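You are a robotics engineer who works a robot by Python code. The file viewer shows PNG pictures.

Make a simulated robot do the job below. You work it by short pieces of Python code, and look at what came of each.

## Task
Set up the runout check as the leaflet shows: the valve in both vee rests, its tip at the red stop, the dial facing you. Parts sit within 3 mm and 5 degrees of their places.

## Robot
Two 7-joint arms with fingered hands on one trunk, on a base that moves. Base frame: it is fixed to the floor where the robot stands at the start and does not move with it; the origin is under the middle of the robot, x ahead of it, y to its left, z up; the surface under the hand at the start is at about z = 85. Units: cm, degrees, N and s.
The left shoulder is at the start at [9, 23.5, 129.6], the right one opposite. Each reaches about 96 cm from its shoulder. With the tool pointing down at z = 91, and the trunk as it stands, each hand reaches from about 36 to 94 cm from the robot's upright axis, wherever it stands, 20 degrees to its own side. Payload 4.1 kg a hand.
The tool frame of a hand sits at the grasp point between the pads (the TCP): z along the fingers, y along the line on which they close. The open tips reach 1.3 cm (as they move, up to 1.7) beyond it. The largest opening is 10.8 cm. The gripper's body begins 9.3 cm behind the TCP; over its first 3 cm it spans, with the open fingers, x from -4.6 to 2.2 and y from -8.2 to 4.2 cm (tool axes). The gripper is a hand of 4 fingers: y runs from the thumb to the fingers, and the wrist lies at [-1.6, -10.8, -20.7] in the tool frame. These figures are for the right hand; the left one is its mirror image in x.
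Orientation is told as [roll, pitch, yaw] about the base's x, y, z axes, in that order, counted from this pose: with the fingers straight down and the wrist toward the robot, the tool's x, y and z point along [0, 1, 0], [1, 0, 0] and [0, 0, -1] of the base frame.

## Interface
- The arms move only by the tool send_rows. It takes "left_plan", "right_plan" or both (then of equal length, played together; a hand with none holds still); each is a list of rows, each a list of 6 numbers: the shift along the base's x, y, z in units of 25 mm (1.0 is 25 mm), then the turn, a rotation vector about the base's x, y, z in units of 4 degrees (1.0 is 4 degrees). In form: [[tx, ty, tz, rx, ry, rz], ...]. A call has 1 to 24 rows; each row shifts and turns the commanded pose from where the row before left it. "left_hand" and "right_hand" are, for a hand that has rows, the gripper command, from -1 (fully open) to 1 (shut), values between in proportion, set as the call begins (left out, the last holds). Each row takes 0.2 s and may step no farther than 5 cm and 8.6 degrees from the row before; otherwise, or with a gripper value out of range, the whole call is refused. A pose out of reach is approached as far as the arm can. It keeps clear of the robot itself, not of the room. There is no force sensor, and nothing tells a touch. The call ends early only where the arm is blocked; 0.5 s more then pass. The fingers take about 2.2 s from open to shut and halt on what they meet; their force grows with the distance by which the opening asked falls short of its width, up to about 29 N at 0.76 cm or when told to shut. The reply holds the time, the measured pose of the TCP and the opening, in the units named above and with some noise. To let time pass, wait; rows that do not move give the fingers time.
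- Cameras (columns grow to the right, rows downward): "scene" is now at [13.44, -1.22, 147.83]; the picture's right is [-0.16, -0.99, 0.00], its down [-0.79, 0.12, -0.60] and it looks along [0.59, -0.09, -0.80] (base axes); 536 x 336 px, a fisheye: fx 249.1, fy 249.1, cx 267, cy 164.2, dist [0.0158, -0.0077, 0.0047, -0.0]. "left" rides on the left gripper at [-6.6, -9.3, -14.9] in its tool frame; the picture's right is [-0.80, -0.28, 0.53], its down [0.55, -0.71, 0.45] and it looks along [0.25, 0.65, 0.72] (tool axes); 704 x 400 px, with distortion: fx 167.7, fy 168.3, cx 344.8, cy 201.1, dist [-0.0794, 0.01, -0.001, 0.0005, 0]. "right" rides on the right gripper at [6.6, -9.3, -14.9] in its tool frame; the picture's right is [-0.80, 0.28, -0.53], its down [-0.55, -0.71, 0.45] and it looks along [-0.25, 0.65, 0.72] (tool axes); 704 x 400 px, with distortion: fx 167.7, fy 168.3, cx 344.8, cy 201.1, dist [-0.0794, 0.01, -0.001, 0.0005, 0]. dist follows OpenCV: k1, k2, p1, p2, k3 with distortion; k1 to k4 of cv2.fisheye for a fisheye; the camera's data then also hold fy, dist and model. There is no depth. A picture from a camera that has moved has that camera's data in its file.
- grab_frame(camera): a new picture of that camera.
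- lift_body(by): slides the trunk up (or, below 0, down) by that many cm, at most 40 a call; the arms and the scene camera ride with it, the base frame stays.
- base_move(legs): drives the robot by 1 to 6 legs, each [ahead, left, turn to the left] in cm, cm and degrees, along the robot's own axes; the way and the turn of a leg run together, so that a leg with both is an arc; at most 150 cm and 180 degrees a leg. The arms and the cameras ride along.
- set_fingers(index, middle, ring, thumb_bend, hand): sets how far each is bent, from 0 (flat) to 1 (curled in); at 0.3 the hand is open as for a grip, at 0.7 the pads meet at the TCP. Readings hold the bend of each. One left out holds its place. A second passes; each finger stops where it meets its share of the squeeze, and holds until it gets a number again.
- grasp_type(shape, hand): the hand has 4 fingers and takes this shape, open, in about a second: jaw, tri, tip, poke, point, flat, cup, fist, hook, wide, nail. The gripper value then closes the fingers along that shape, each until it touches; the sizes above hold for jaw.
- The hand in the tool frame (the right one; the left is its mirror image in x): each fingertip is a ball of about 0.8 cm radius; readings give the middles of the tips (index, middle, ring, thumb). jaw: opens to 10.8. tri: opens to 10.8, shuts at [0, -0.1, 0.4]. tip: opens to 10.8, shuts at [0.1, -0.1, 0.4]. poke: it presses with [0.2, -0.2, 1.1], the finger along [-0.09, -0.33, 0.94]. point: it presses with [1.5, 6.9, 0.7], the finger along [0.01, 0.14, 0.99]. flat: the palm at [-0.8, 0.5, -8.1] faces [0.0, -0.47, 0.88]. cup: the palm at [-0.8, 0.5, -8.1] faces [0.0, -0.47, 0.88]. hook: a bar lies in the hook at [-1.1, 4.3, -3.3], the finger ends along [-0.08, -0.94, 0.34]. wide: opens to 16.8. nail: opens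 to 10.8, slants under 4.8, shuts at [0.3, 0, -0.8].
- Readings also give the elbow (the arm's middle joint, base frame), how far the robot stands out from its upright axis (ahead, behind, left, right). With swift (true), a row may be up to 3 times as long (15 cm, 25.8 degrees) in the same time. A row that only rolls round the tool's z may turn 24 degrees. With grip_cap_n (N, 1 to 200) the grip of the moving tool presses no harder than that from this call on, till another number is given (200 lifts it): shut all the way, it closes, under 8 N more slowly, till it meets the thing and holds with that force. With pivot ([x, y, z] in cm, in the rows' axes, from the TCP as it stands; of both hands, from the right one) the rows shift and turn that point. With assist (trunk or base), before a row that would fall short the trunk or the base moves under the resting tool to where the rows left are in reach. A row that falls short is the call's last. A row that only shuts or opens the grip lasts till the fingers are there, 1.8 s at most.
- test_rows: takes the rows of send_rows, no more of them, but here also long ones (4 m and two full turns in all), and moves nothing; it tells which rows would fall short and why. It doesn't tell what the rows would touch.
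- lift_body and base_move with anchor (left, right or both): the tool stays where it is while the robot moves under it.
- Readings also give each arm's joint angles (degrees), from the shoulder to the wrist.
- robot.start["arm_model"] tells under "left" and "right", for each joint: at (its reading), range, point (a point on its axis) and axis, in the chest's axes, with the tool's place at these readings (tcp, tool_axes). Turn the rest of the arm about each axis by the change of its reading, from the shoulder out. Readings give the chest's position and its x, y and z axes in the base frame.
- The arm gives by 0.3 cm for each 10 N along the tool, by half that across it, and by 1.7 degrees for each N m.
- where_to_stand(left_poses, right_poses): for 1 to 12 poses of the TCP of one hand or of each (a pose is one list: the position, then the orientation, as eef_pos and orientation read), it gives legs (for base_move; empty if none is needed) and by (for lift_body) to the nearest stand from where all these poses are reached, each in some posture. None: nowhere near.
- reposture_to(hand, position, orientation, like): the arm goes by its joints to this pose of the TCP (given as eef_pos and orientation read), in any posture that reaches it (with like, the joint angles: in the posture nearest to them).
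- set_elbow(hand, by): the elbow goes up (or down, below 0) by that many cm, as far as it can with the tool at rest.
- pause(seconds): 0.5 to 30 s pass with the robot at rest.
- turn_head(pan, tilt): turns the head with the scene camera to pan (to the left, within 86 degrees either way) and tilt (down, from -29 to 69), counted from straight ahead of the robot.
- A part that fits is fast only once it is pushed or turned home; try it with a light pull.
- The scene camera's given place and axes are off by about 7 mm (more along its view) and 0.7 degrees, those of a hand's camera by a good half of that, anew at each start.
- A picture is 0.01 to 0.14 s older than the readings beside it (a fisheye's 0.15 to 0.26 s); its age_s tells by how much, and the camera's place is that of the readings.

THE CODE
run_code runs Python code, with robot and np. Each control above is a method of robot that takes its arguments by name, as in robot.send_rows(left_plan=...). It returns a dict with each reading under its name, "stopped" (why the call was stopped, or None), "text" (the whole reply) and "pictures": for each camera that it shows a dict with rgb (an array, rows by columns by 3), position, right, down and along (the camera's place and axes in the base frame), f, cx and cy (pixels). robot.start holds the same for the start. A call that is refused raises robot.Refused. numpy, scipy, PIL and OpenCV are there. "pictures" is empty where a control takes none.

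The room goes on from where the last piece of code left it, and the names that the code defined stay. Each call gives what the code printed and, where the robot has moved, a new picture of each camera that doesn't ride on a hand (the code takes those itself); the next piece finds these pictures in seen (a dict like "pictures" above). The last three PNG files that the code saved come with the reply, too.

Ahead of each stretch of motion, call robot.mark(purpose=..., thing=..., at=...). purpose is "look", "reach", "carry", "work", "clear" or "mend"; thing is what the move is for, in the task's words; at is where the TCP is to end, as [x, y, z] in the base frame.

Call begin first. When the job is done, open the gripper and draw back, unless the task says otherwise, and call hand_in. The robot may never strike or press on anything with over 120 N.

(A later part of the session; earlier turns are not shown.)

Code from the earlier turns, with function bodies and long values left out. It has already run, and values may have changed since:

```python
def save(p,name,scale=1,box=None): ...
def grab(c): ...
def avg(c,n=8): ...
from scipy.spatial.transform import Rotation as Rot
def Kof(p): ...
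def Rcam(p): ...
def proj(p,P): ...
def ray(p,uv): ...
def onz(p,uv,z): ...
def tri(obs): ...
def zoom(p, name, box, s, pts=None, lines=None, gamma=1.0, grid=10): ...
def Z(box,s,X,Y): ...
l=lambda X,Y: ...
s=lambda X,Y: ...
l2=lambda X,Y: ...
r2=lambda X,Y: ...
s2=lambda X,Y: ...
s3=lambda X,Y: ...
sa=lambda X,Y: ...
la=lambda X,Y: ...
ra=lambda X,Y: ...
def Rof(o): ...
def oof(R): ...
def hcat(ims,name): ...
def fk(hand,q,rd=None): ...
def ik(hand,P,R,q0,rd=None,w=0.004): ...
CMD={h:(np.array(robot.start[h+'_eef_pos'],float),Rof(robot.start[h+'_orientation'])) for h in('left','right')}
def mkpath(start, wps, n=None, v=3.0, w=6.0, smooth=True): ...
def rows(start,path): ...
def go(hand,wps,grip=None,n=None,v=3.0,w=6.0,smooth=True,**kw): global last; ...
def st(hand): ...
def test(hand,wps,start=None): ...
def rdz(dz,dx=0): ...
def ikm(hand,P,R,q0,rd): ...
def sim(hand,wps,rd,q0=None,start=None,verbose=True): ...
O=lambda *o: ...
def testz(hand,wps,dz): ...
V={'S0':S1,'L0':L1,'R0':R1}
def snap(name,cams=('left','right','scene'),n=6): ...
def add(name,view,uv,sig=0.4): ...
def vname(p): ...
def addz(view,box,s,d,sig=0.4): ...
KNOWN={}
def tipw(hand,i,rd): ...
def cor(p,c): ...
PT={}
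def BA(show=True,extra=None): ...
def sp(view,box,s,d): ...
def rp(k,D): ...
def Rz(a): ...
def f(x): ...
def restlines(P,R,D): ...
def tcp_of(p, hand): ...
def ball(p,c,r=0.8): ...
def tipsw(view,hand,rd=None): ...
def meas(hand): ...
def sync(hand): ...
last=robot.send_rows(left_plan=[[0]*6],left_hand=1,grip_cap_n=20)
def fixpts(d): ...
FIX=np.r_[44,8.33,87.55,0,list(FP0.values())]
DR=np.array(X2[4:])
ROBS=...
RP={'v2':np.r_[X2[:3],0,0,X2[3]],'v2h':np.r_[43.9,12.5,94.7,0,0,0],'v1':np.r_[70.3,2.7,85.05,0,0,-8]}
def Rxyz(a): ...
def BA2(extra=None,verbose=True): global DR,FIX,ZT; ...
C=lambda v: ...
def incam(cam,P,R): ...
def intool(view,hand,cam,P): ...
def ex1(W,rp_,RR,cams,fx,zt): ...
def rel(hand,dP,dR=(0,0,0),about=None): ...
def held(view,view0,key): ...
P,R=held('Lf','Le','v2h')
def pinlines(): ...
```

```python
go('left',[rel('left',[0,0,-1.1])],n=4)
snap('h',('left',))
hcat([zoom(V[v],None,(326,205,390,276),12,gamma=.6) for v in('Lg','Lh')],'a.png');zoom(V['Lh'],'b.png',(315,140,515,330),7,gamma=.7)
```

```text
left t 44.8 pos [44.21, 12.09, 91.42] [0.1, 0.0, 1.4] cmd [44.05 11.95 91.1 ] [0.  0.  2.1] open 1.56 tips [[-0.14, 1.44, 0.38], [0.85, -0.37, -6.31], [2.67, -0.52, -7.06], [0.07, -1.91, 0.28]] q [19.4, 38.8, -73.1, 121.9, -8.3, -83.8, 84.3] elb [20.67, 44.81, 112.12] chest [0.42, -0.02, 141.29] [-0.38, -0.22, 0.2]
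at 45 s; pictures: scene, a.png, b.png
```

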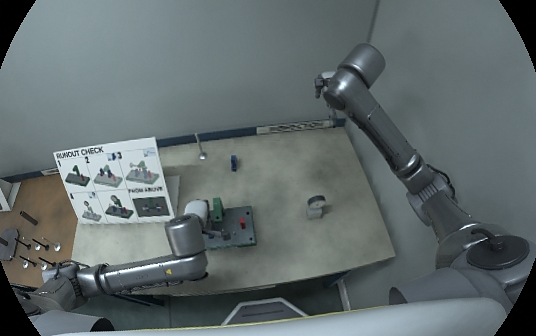

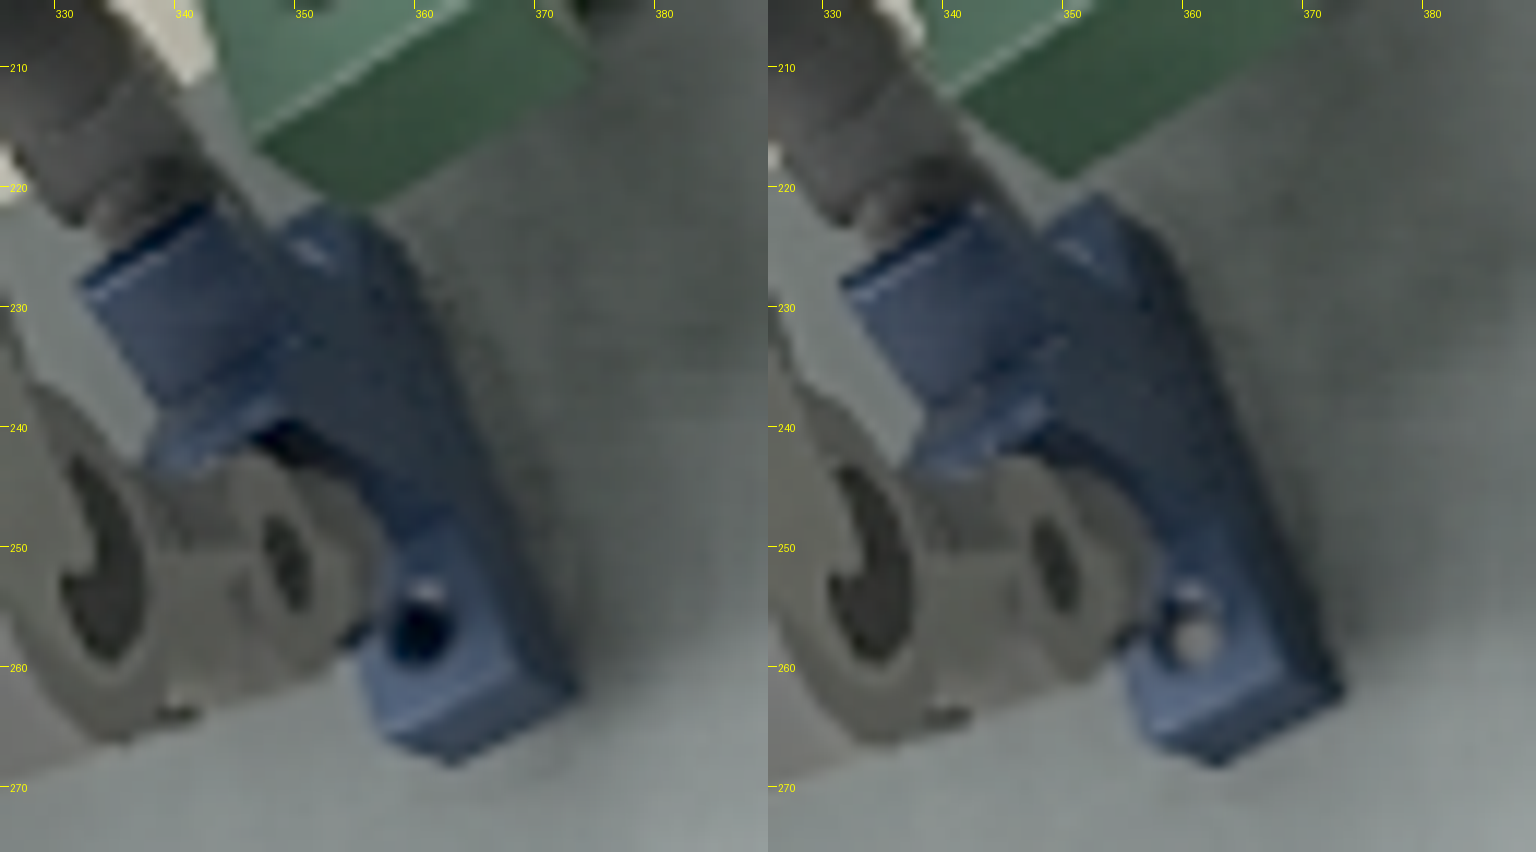

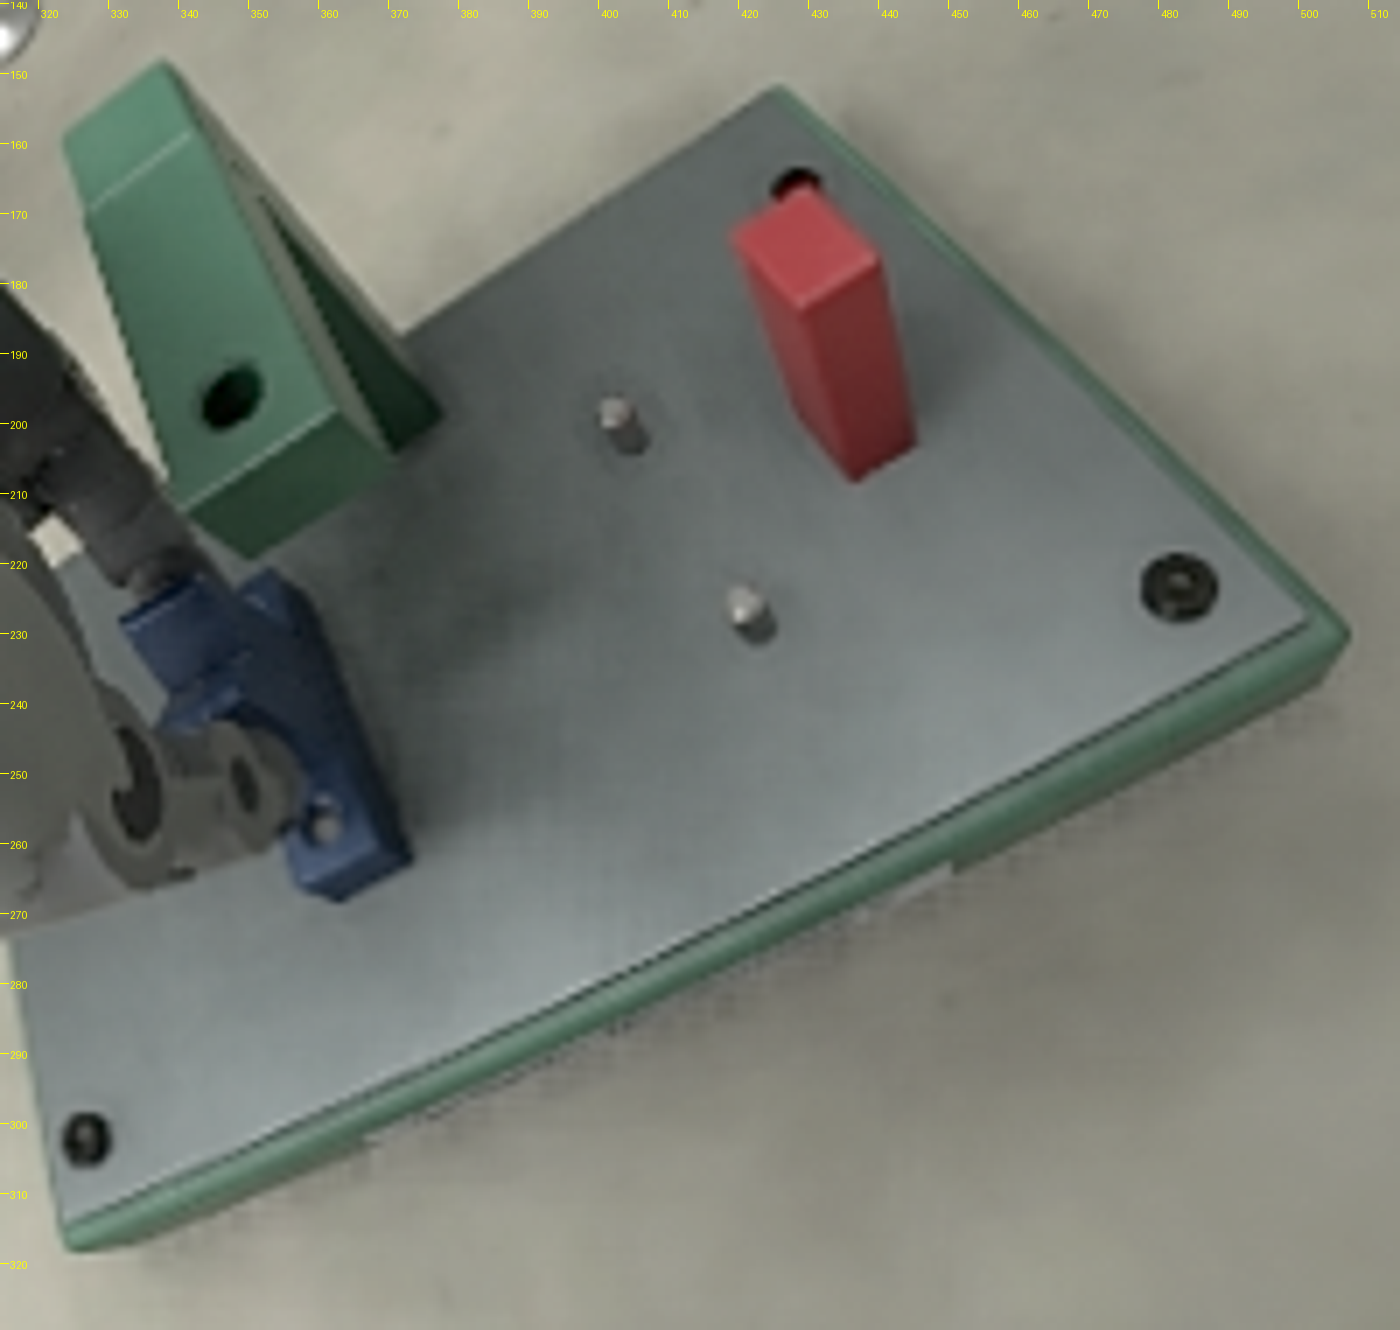

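```python
addz('Lh',(315,140),7,dict(screwNR=(1180,588),screwNL=(86,1139),hole=(232,398),armNL=(180,512),armNR=(337,407),armNRb=(402,460),armNLb=(250,562),armFR=(166,55),armFL=(59,138),redFL=(727,236),redNL=(803,305),redNR=(882,255),redNLb=(854,485),redNRb=(919,441),pinNRb=(759,626),pinFRb=(633,440),postNRb=(447,412)),0.3)
def go2(wl,wr,gl=None,gr=None,v=3.0,w=6.0,**kw):
    global last
    n=max(len(mkpath(CMD['left'],wl,None,v,w)),len(mkpath(CMD['right'],wr,None,v,w)))
    pl=mkpath(CMD['left'],wl,n,v,w);pr=mkpath(CMD['right'],wr,n,v,w)
    for i in range(0,n,24):
        a=dict(left_plan=rows(CMD['left'],pl[i:i+24]),right_plan=rows(CMD['right'],pr[i:i+24]))
        if i==0:
            if gl is not None:a['left_hand']=gl
            if gr is not None:a['right_hand']=gr
        last=robot.send_rows(**a,**kw)
        if last['stopped']: print('STOPPED',last['stopped']);sync('left');sync('right');break
        CMD['left']=pl[i:i+24][-1];CMD['right']=pr[i:i+24][-1]
    st('left');st('right')
wl=[([44,12.3,96],O(0,0,2)),([43,17,98],O(0,0,-14)),([41,24.5,96.5],O(0,0,-40))]
wr=[([68.5,-4,103],O(0,0,-5)),([70.3,2.4,96],O(0,0,-7.3)),([70.45,2.76,93.6],O(0,0,-7.3))]
a=test('left',wl);b=test('right',wr)
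if 'every row' in a['text'] and 'every row' in b['text']:
    robot.mark(purpose='clear',thing='left vee rest',at=[41,24.5,96.5])
    last=robot.send_rows(left_plan=[[0,0,0.1,0,0,0],[0]*6,[0]*6,[0]*6],left_hand=0.05);CMD['left']=rel('left',[0,0,.25]);st('left')
    go('left',wl,v=2.2)
    robot.mark(purpose='reach',thing='far vee rest',at=[70.45,2.76,88.95])
    go('right',wr,grip=0.05)
    snap('i')
    save(V['Li'],'a.png',2);save(V['Ri'],'b.png',2)
```

```text
every row is in reach
left fingertips at the last pose, as now bent (base frame): [[42.2, 23.6, 96.2], [41.5, 25.5, 103.0], [42.5, 27.0, 103.7], [39.7, 26.0, 96.3]]
every row is in reach
right fingertips at the last pose, as now bent (base frame): [[76.3, 2.0, 93.5], [69.8, 1.8, 98.8], [69.2, 0.1, 99.6], [64.2, 2.8, 93.5]]
left t 48.4 pos [44.22, 12.08, 91.47] [0.2, 0.1, 1.4] cmd [44.05 11.95 91.35] [0.  0.  2.1] open 4.84 tips [[-0.01, 3.18, 0.4], [0.9, -0.58, -5.6], [2.77, -0.7, -6.25], [0.26, -3.5, 0.33]] q [19.4, 38.8, -73.0, 122.1, -8.1, -84.0, 84.2] elb [20.67, 44.81, 112.12] chest [0.4, -0.09, 141.25] [-0.38, -0.22, 0.2]
left t 51.8 pos [40.97, 24.77, 96.52] [0.3, 0.0, -40.2] cmd [41.  24.5 96.5] [  0.   0. -40.] open 5.25 tips [[-0.03, 3.3, 0.35], [0.91, -0.37, -5.04], [2.68, -0.84, -6.02], [0.26, -3.5, 0.33]] q [20.6, 74.5, -73.1, 132.6, 8.1, -37.6, 52.5] elb [16.81, 59.54, 129.76] chest [0.35, 0.13, 141.32] [-0.38, -0.22, 0.2]
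right t 56.2 pos [70.19, 2.77, 93.79] [-0.1, -0.1, -7.5] cmd [70.45  2.76 93.6 ] [ 0.   0.  -7.3] open 5.12 tips [[-0.05, 3.39, 0.47], [-0.91, -0.33, -5.08], [-2.64, -0.69, -6.0], [-0.35, -3.32, 0.27]] q [42.3, 5.0, -53.3, 68.9, 2.0, -74.1, 69.9] elb [34.63, -21.51, 113.87] chest [0.47, 0.28, 141.41] [-0.38, -0.22, 0.2]
at 56 s; pictures: scene, a.png, b.png
```

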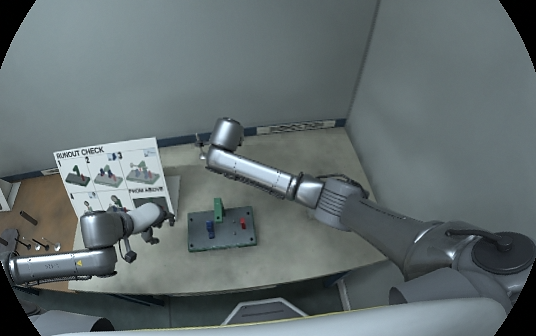

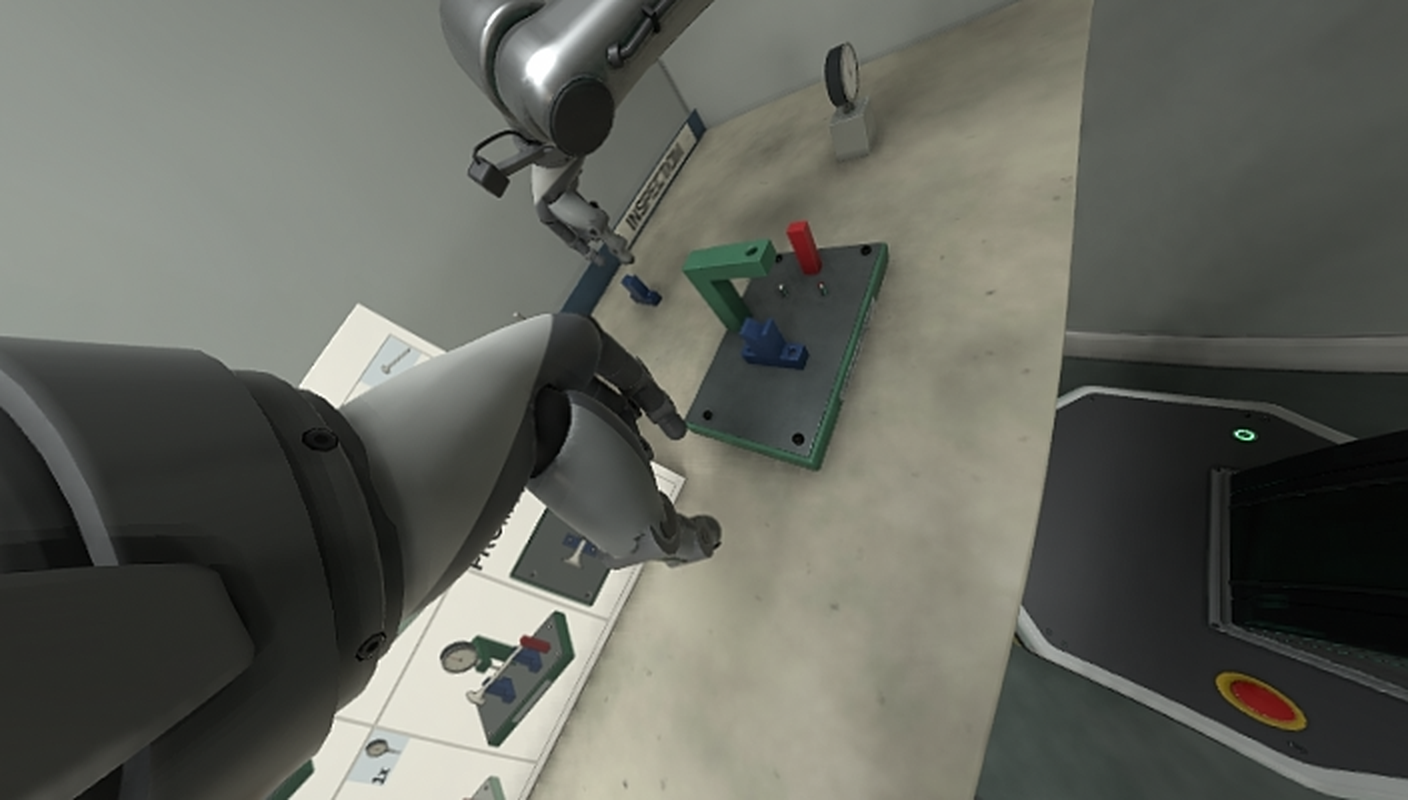

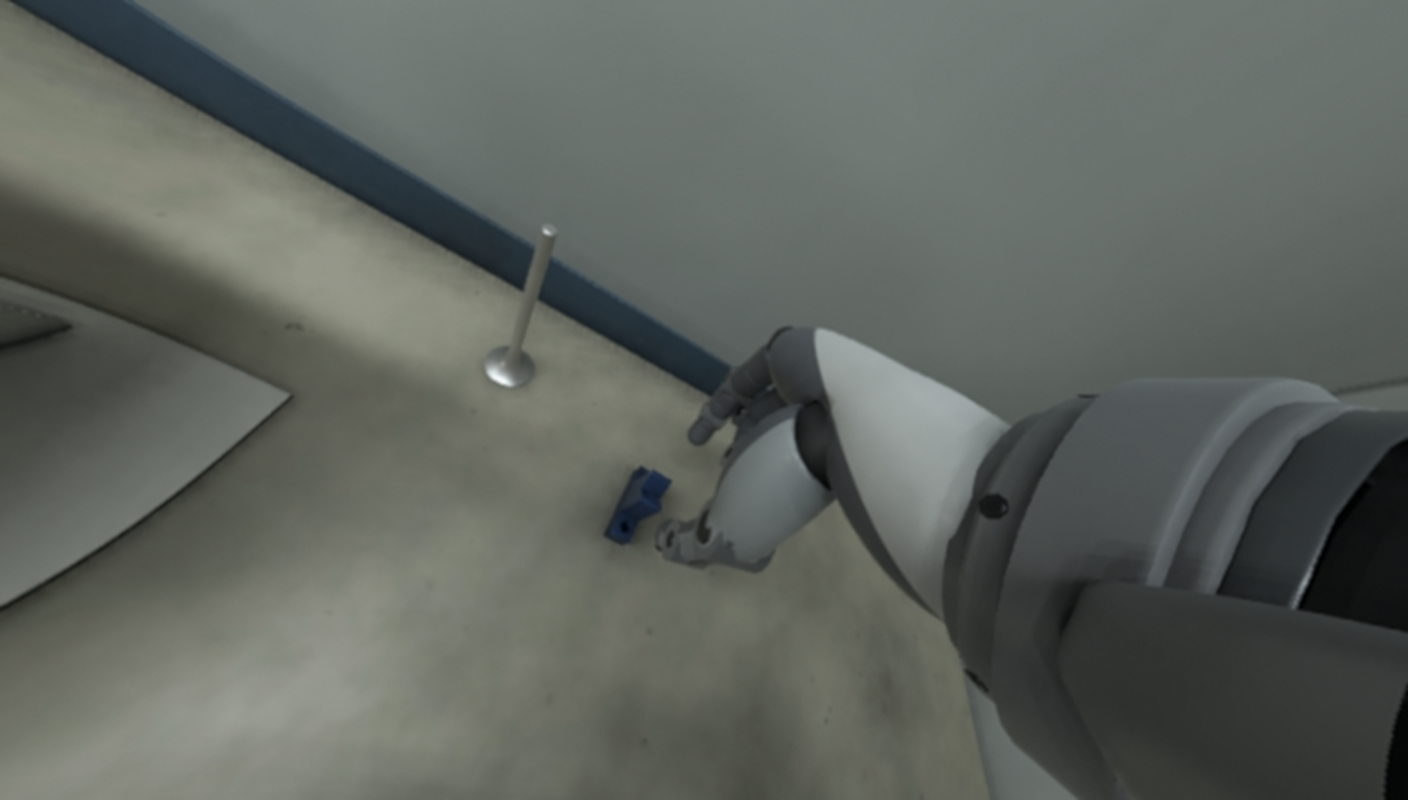

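```python
zoom(V['Ri'],'a.png',(295,205,365,290),14,gamma=.6);zoom(V['Li'],'b.png',(300,105,450,240),10,gamma=.6);hcat([zoom(V['Ri'],None,(235,105,290,200),11,gamma=.7),zoom(V['Li'],None,(215,295,295,380),11,gamma=1)],'c.png')
```

```text
at 56 s; pictures: a.png, b.png, c.png
```

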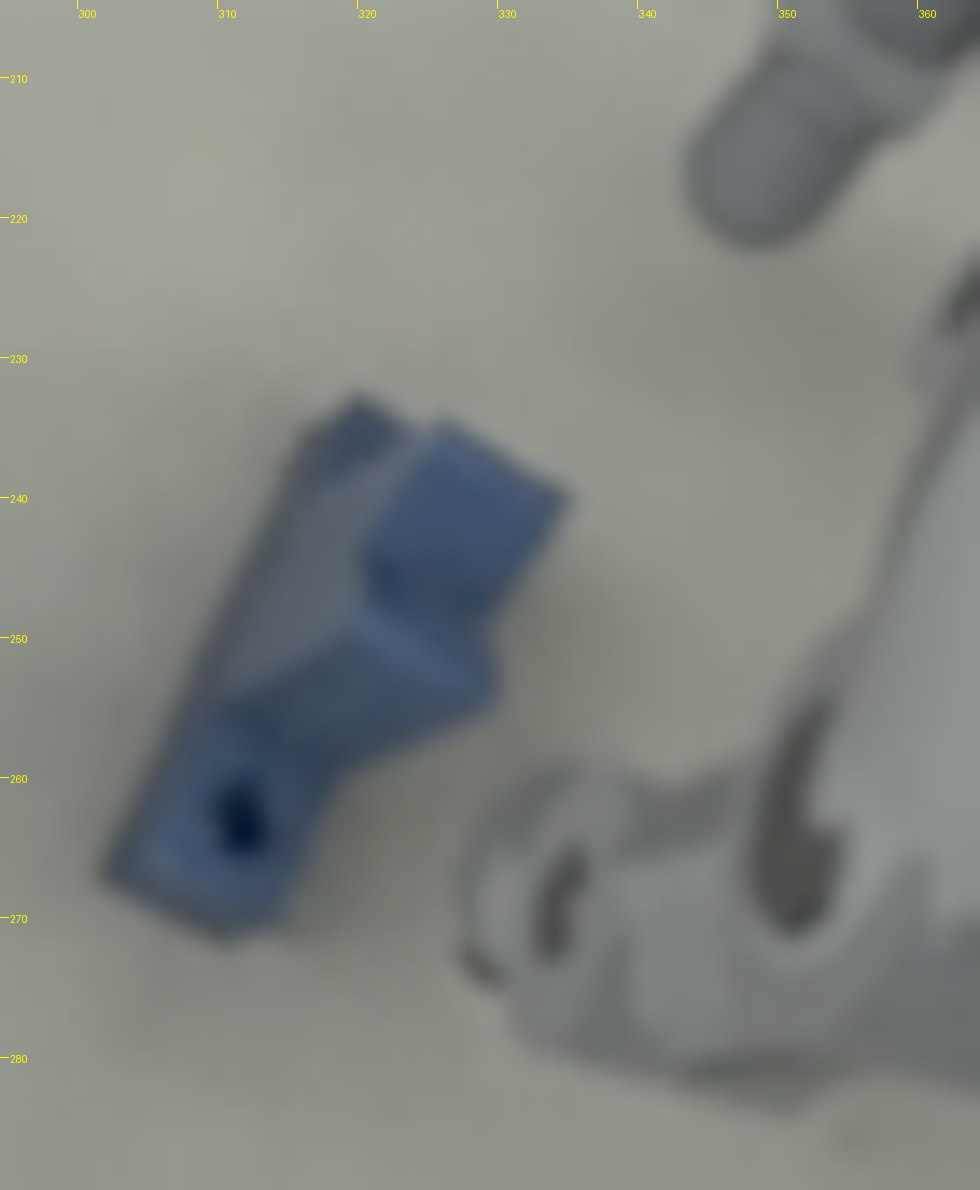

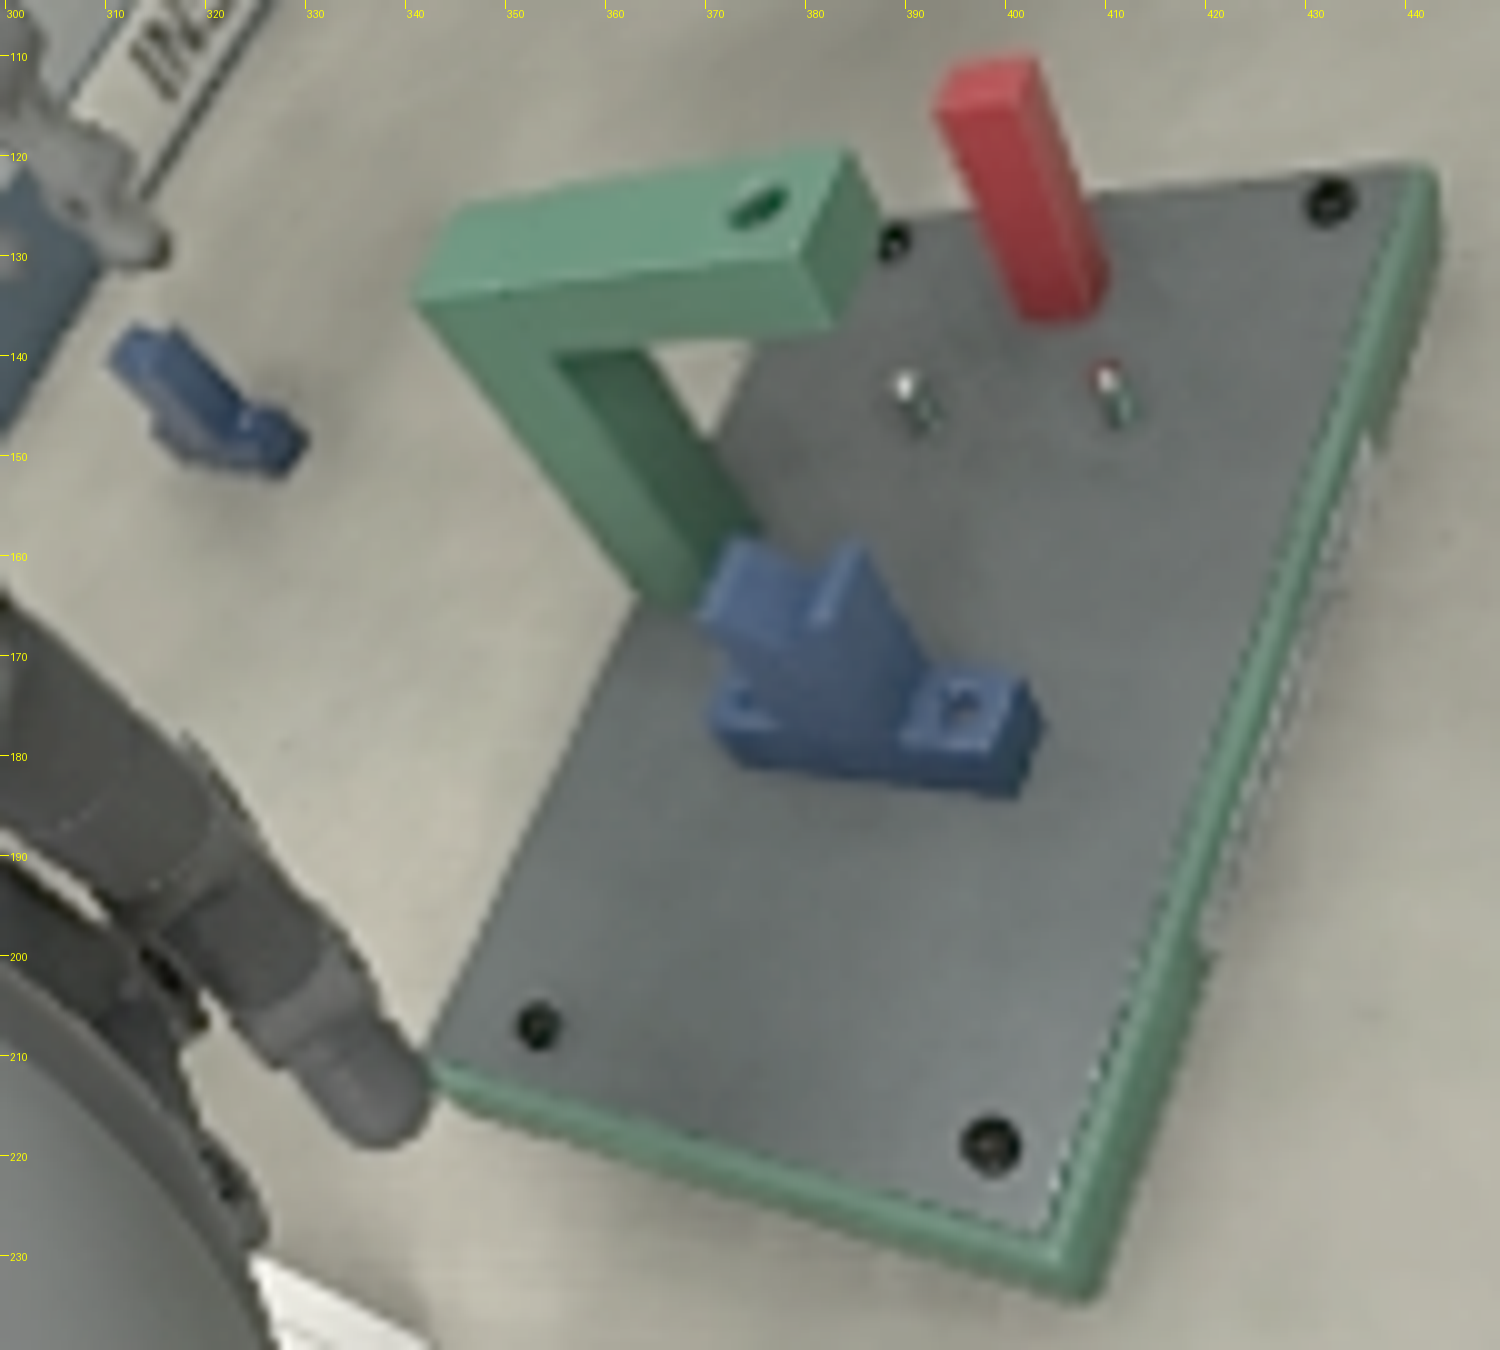

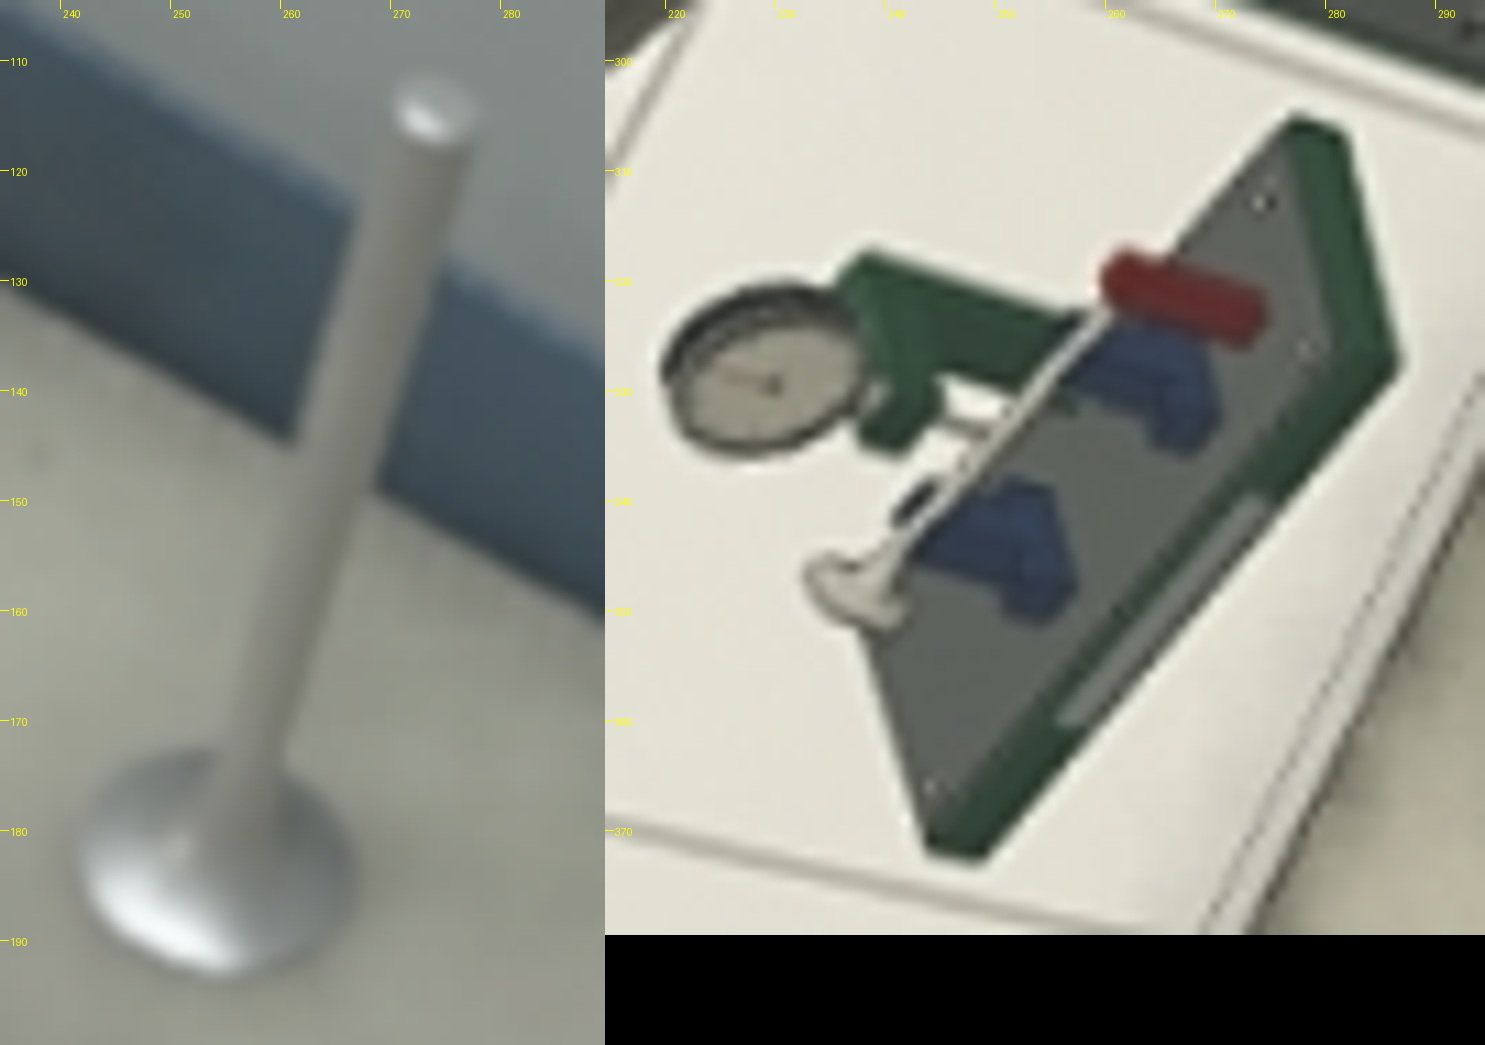

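```python
addz('Li',(300,105),10,dict(screwFR=(893,242),screwNR=(1330,201),screwNL=(991,1146),screwFL=(539,1026),hole=(759,207),armNL=(797,256),armNR=(850,146),armNLb=(833,331),armFL=(410,303),armFR=(460,205),redFL=(930,108),redFR=(955,60),redNR=(1038,54),pinNRb=(1122,415),pinFRb=(924,420)),0.35)
ROBS['v2p']=sp('Li',(300,105),10,{('f',-1,1,0):(1020,802),('f',-1,-1,0):(1048,725),('f',-1,-1,1):(1026,678),('f',-1,1,1):(992,752),('h',-1):(961,708),('f',1,1,0):(738,768),('f',1,1,1):(703,718),('t',1,1,2):(694,620),('t',-1,-1,2):(864,537),('t',-1,1,1):(900,748)})
RP['v2p']=np.r_[44.08,11.97,87.42,0,0,0.4]
ROBS['v1']+=sp('Li',(300,105),10,{('f',-1,1,0):(285,482),('f',-1,-1,0):(313,438),('t',1,1,2):(107,362),('t',-1,-1,2):(178,322)})
ROBS['v1']+=sp('Ri',(295,205),14,{('f',-1,1,0):(92,880),('f',-1,-1,0):(225,952),('f',-1,-1,1):(280,925),('h',-1):(241,817),('t',-1,-1,1):(340,775),('t',-1,-1,2):(508,705),('t',1,-1,2):(577,493),('t',1,1,2):(447,415),('f',1,1,1):(360,388),('f',1,1,0):(300,432)})
addz('Ri',(235,105),11,dict(vtip=(437,107),vhead=(219,862)),0.4)
KNOWN['rIdx_i']=(tipsw('Ri','right')[0],0.05);add('rIdx_i','Ri',Z((295,205),14,760,176),0.4)
KNOWN['lIdx_i']=(tipsw('Li','left')[0],0.05);add('lIdx_i','Li',Z((300,105),10,380,1097),0.4)
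def ex2(W,rp_,RR,cams,fx,zt):
    return np.r_[ex1(W,rp_,RR,cams,fx,zt),(rp_['v2p'][:3]-(W['pinNLb']+W['pinFLb'])/2)/[.06,.06,.3],rp_['v2p'][3:5]/1,(rp_['v2p'][5]-fx[3])/1.5,(W['vtip'][:2]-W['vhead'][:2])/.05]
BA2(ex2)
print(intool('Ri','right',C('Ri'),RP['v1'][:3]),oof(tcp_of(V['Ri'],'right')[1]))
zoom(C('Ri'),'a.png',(295,205,365,290),12,gamma=.6,lines=restlines(RP['v1'][:3],Rxyz(RP['v1'][3:]),DR))
```

```text
L00 rms 0.34 [ 0.05  0.01  0.01 -0.01  0.09 -0.02] []
La rms 0.36 [-0.02 -0.03  0.01  0.01  0.    0.08] [('pinNRb', [1.0, 0.1]), ('armFL', [-0.2, 1.2]), ('pinNLt', [-0.8, -0.2])]
Lb rms 0.31 [-0.06 -0.01 -0.01  0.03 -0.12  0.05] [(('v2', ('f', -1, -1, 1)), [-0.4, 0.8])]
Lc rms 0.31 [ 0.03  0.   -0.04 -0.02  0.05 -0.04] []
Le rms 0.28 [ 0.03  0.06  0.04 -0.06  0.01  0.04] []
Lf rms 0.16 [-0.   -0.01 -0.02  0.12  0.04 -0.04] []
Lh rms 0.38 [-0.   -0.02 -0.06  0.03  0.04 -0.07] [('redFL', [0.8, -0.9]), ('armNRb', [-0.9, 1.2])]
Li rms 0.23 [-0.02  0.01  0.05 -0.03 -0.09  0.04] []
R00 rms 0.56 [ 0.06 -0.   -0.01 -0.05  0.07 -0.02] [('pinFRb', [-1.9, 0.2]), ('pinFRt', [0.5, -1.7])]
Ri rms 0.25 [-0.03 -0.01 -0.01  0.05 -0.04  0.05] []
S00 rms 0.42 [ 0.   -0.   -0.    0.   -0.02 -0.05] [('v2holeR', [-2.2, -0.1])]
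{'L': array([ 0.22, -0.08, -0.22,  0.21,  0.11,  0.1 ]), 'R': array([ 0.38, -0.36, -0.52,  0.  ,  0.08,  0.1 ]), 'S': array([ 0.3 , -0.07, -0.31,  0.01, -0.23, -0.54])}
FIX [44.08  8.19 87.54  0.34] [0.06 0.05 0.11 0.11] {'py': 3.71, 'px': 2.01, 'sx': 4.51, 'sR': -8.61, 'sL': 10.37, 'sz': 0.15, 'H': 8.92, 'aw': 1.07, 'an': -1.08, 'af': 6.6, 'at': 1.5, 'rx': 0.77, 'rL': -6.15, 'rR': -7.28, 'rH': 5.28, 'pH': 1.63}
DR [2.74 0.78 1.52 1.15 4.9 ] ZT 85.11424293102122
v2 [ 38.3  -17.06  85.11   0.     0.01 -70.82] [0.06 0.08 0.12 0.1  0.1  0.34]
v2h [43.98 12.34 94.59  0.2   0.4  -1.81] [0.08 0.06 0.14 0.62 0.65 0.55]
v1 [70.43  2.65 85.12  0.    0.01 -7.7 ] [0.09 0.07 0.12 0.1  0.1  0.55]
v2p [44.02 11.91 87.6  -0.15 -0.69  0.36] [0.08 0.07 0.13 0.69 0.65 0.67]
vtip [76.95 14.95 97.94]
vhead [76.94 14.97 85.21]
v1hole [68.47  2.93 86.76]
v2holeR [ 38.86 -18.87  86.35]
leafBack [68.5  23.94 85.33]
sign [84.42 -7.62 86.12]
postNRb [48.67  7.12 87.69]
v2holeL [ 37.65 -15.07  86.79]
dialhub [ 45.38 -22.02  93.63]
holdNL [ 44.31 -20.22  84.91]
holdNLt [ 44.25 -19.96  90.01]
holdNRt [ 44.34 -23.9   89.84]
rIdx [ 69.32 -24.9  115.86]
rTh [ 57.1  -25.59 115.91]
rIdx_i [73.54  2.04 93.26]
lIdx_i [43.4  22.45 96.19]
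[0.15 0.17 8.62] [-0.18 -0.2  -7.44]
at 56 s; pictures: a.png
```

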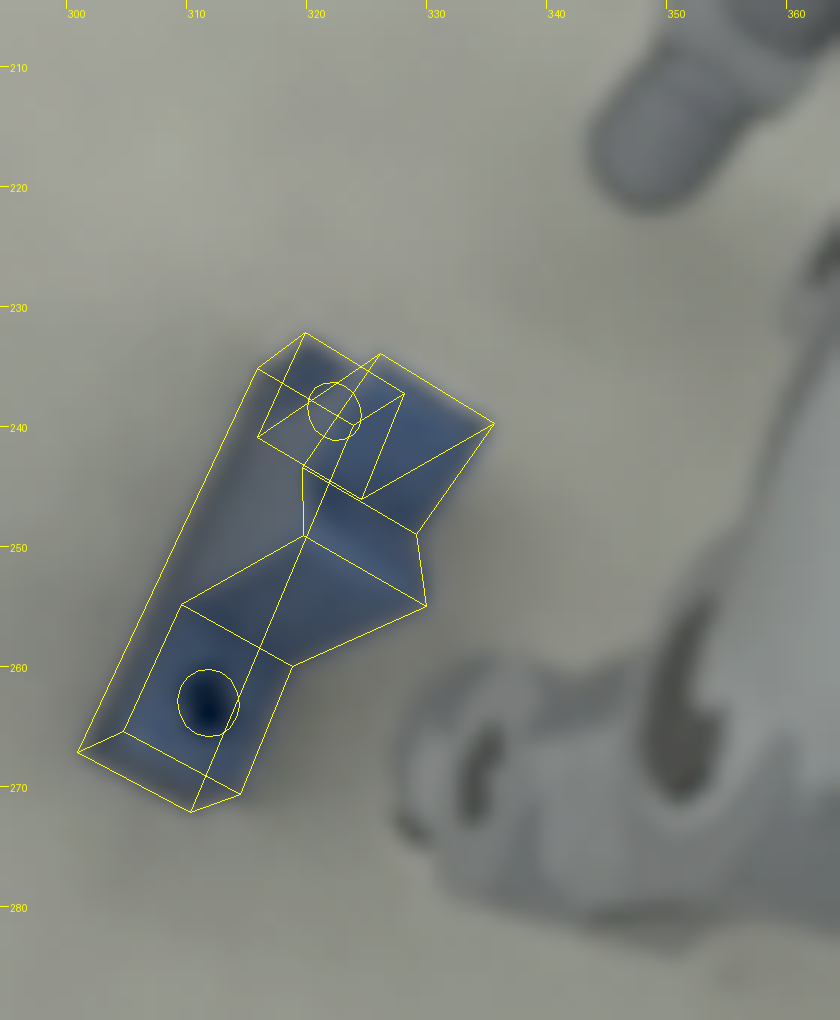

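```python
P,R=tcp_of(V['Ri'],'right');d=R@(intool('Ri','right',C('Ri'),RP['v1'][:3])-[-0.08,-0.1,4.0]);print(d)
go('right',[rel('right',[d[0],d[1],d[2]/2],(0,0,-.25)),rel('right',d,(0,0,-.25))],v=1.5)
snap('j',('right','left'))
p=C('Rj');T_=tipsw('Rj','right')
zoom(p,'a.png',(300,205,370,290),13,gamma=.6,lines=restlines(RP['v1'][:3],Rxyz(RP['v1'][3:]),DR)+[ball(p,T_[0],.7),ball(p,T_[3])]);print(intool('Rj','right',C('Rj'),RP['v1'][:3]))
```

```text
[ 0.31  0.18 -4.62]
right t 57.5 pos [70.52, 2.97, 88.93] [-0.1, -0.1, -7.4] cmd [70.76  2.94 88.98] [ 0.    0.   -7.55] open 5.12 tips [[-0.05, 3.39, 0.47], [-0.91, -0.33, -5.08], [-2.64, -0.69, -6.0], [-0.35, -3.32, 0.27]] q [41.8, 2.7, -54.9, 59.4, 0.4, -66.1, 71.9] elb [34.05, -20.21, 113.6] chest [0.46, 0.29, 141.41] [-0.38, -0.22, 0.2]
[ 0.04 -0.1   3.83]
at 57 s; pictures: scene, a.png
```

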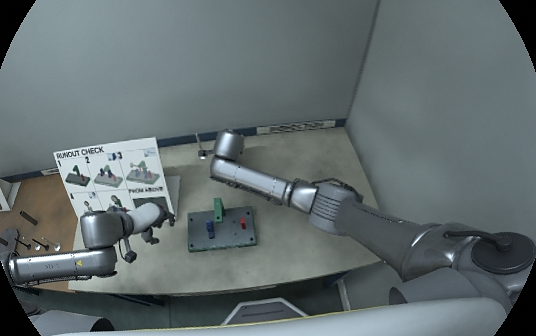

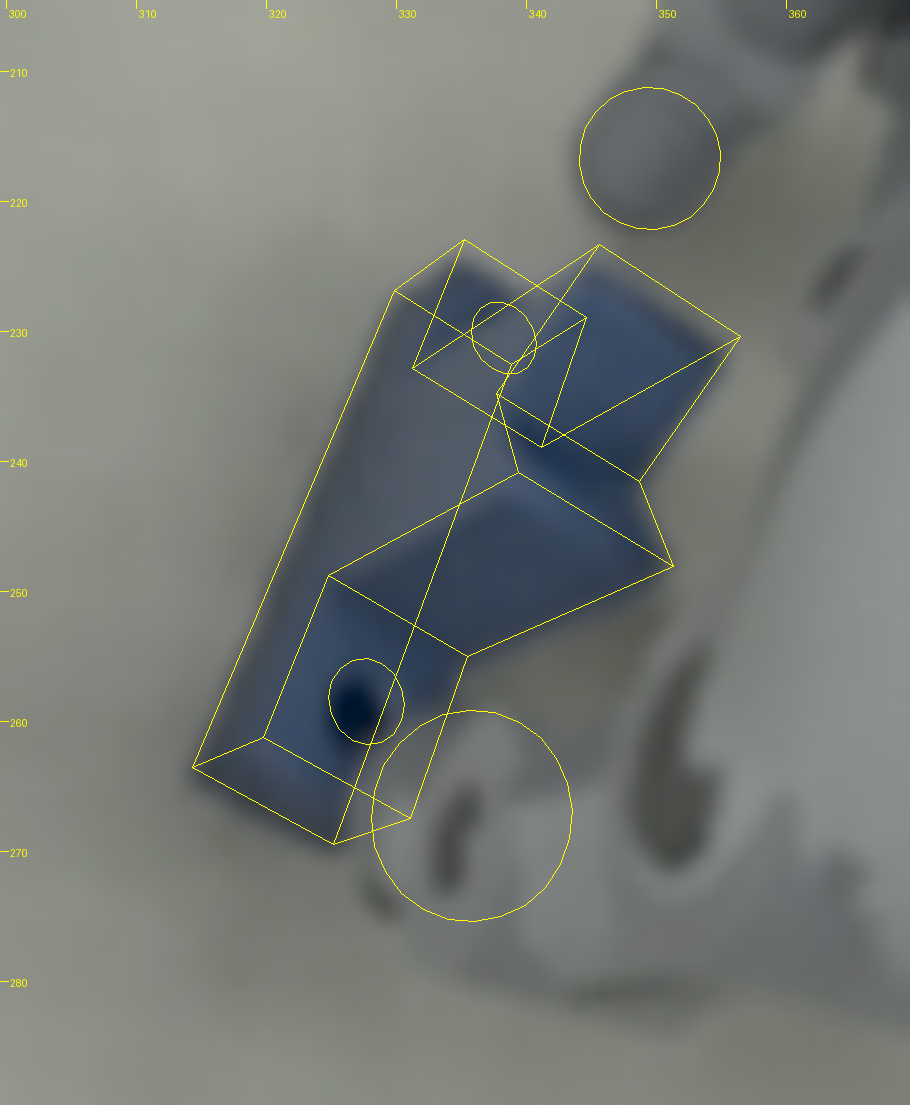

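```python
last=robot.send_rows(right_plan=[[0]*6],right_hand=1,grip_cap_n=20);st('right')
snap('k',('right',))
wps=[([70.5,2.9,92.5],O(0,0,-7.5)),([65,3,96.5],O(0,0,-6)),([52,3.6,98.3],O(0,0,-1)),([44.4,4.2,98],O(0,0,0.4))]
r=test('right',wps)
if 1.3<last['right_opening']<2.0 and 'every row' in r['text']:
    robot.mark(purpose='carry',thing='far vee rest to the right pins',at=[44.1,4.5,91.5])
    go('right',wps,v=2.4)
    snap('l')
    save(V['Rl'],'a.png',2)
    hcat([zoom(V[v],None,(308,212,362,278),10,gamma=.6) for v in('Rj','Rk','Rl')],'b.png')
    zoom(V['Ll'],'c.png',(320,40,450,240),7,gamma=.6)
```

```text
right t 59.4 pos [70.54, 2.93, 88.9] [-0.1, -0.1, -7.5] cmd [70.76  2.94 88.98] [ 0.    0.   -7.55] open 2.0 tips [[0.1, 1.35, 0.36], [-0.93, -0.44, -5.3], [-2.69, -0.61, -6.21], [-0.03, -2.03, 0.34]] q [41.8, 2.7, -54.9, 59.4, 0.4, -66.1, 71.9] elb [34.05, -20.21, 113.6] chest [0.49, 0.28, 141.41] [-0.38, -0.22, 0.2]
every row is in reach
right fingertips at the last pose, as now bent (base frame): [[45.6, 4.3, 97.7], [43.8, 3.2, 103.4], [43.5, 1.4, 104.3], [42.2, 4.0, 97.8]]
at 59 s; pictures: scene
```

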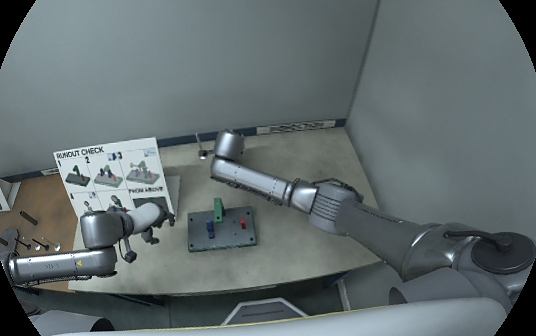

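```python
hcat([zoom(V[v],None,(308,212,362,278),13,gamma=.6) for v in('Rj','Rk')],'b.png')
```

```text
at 59 s; pictures: b.png
```

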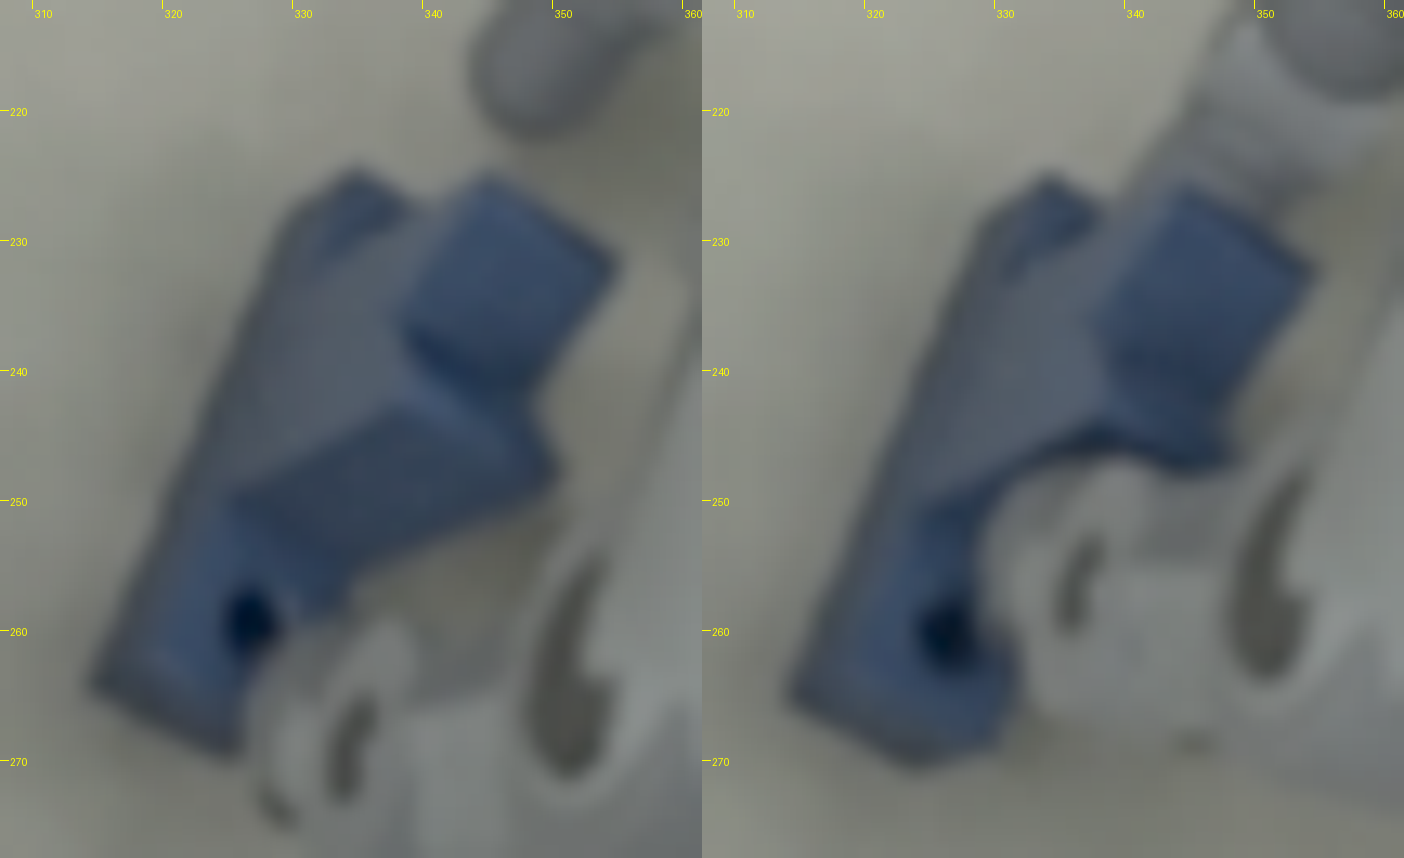

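```python
robot.mark(purpose='carry',thing='far vee rest to the right pins',at=[44.1,4.5,91.5])
go('right',wps,v=2.4)
snap('l')
zoom(V['Rl'],'a.png',(180,160,380,330),7,gamma=.6)
zoom(V['Rl'],'b.png',(285,212,362,280),16,gamma=.6)
zoom(V['Ll'],'c.png',(330,50,450,195),9,gamma=.6)
```

```text
right t 63.4 pos [44.22, 4.27, 98.17] [0.2, 0.2, 0.4] cmd [44.4  4.2 98. ] [0.  0.  0.4] open 1.68 tips [[0.23, 1.4, 0.47], [-0.96, -0.31, -6.32], [-2.7, -0.49, -7.18], [-0.06, -1.91, 0.3]] q [20.9, 10.1, -67.6, 115.6, -13.0, -101.7, 70.6] elb [22.33, -26.85, 105.9] chest [0.44, 0.24, 141.29] [-0.38, -0.22, 0.2]
at 63 s; pictures: scene, a.png, b.png, c.png
```

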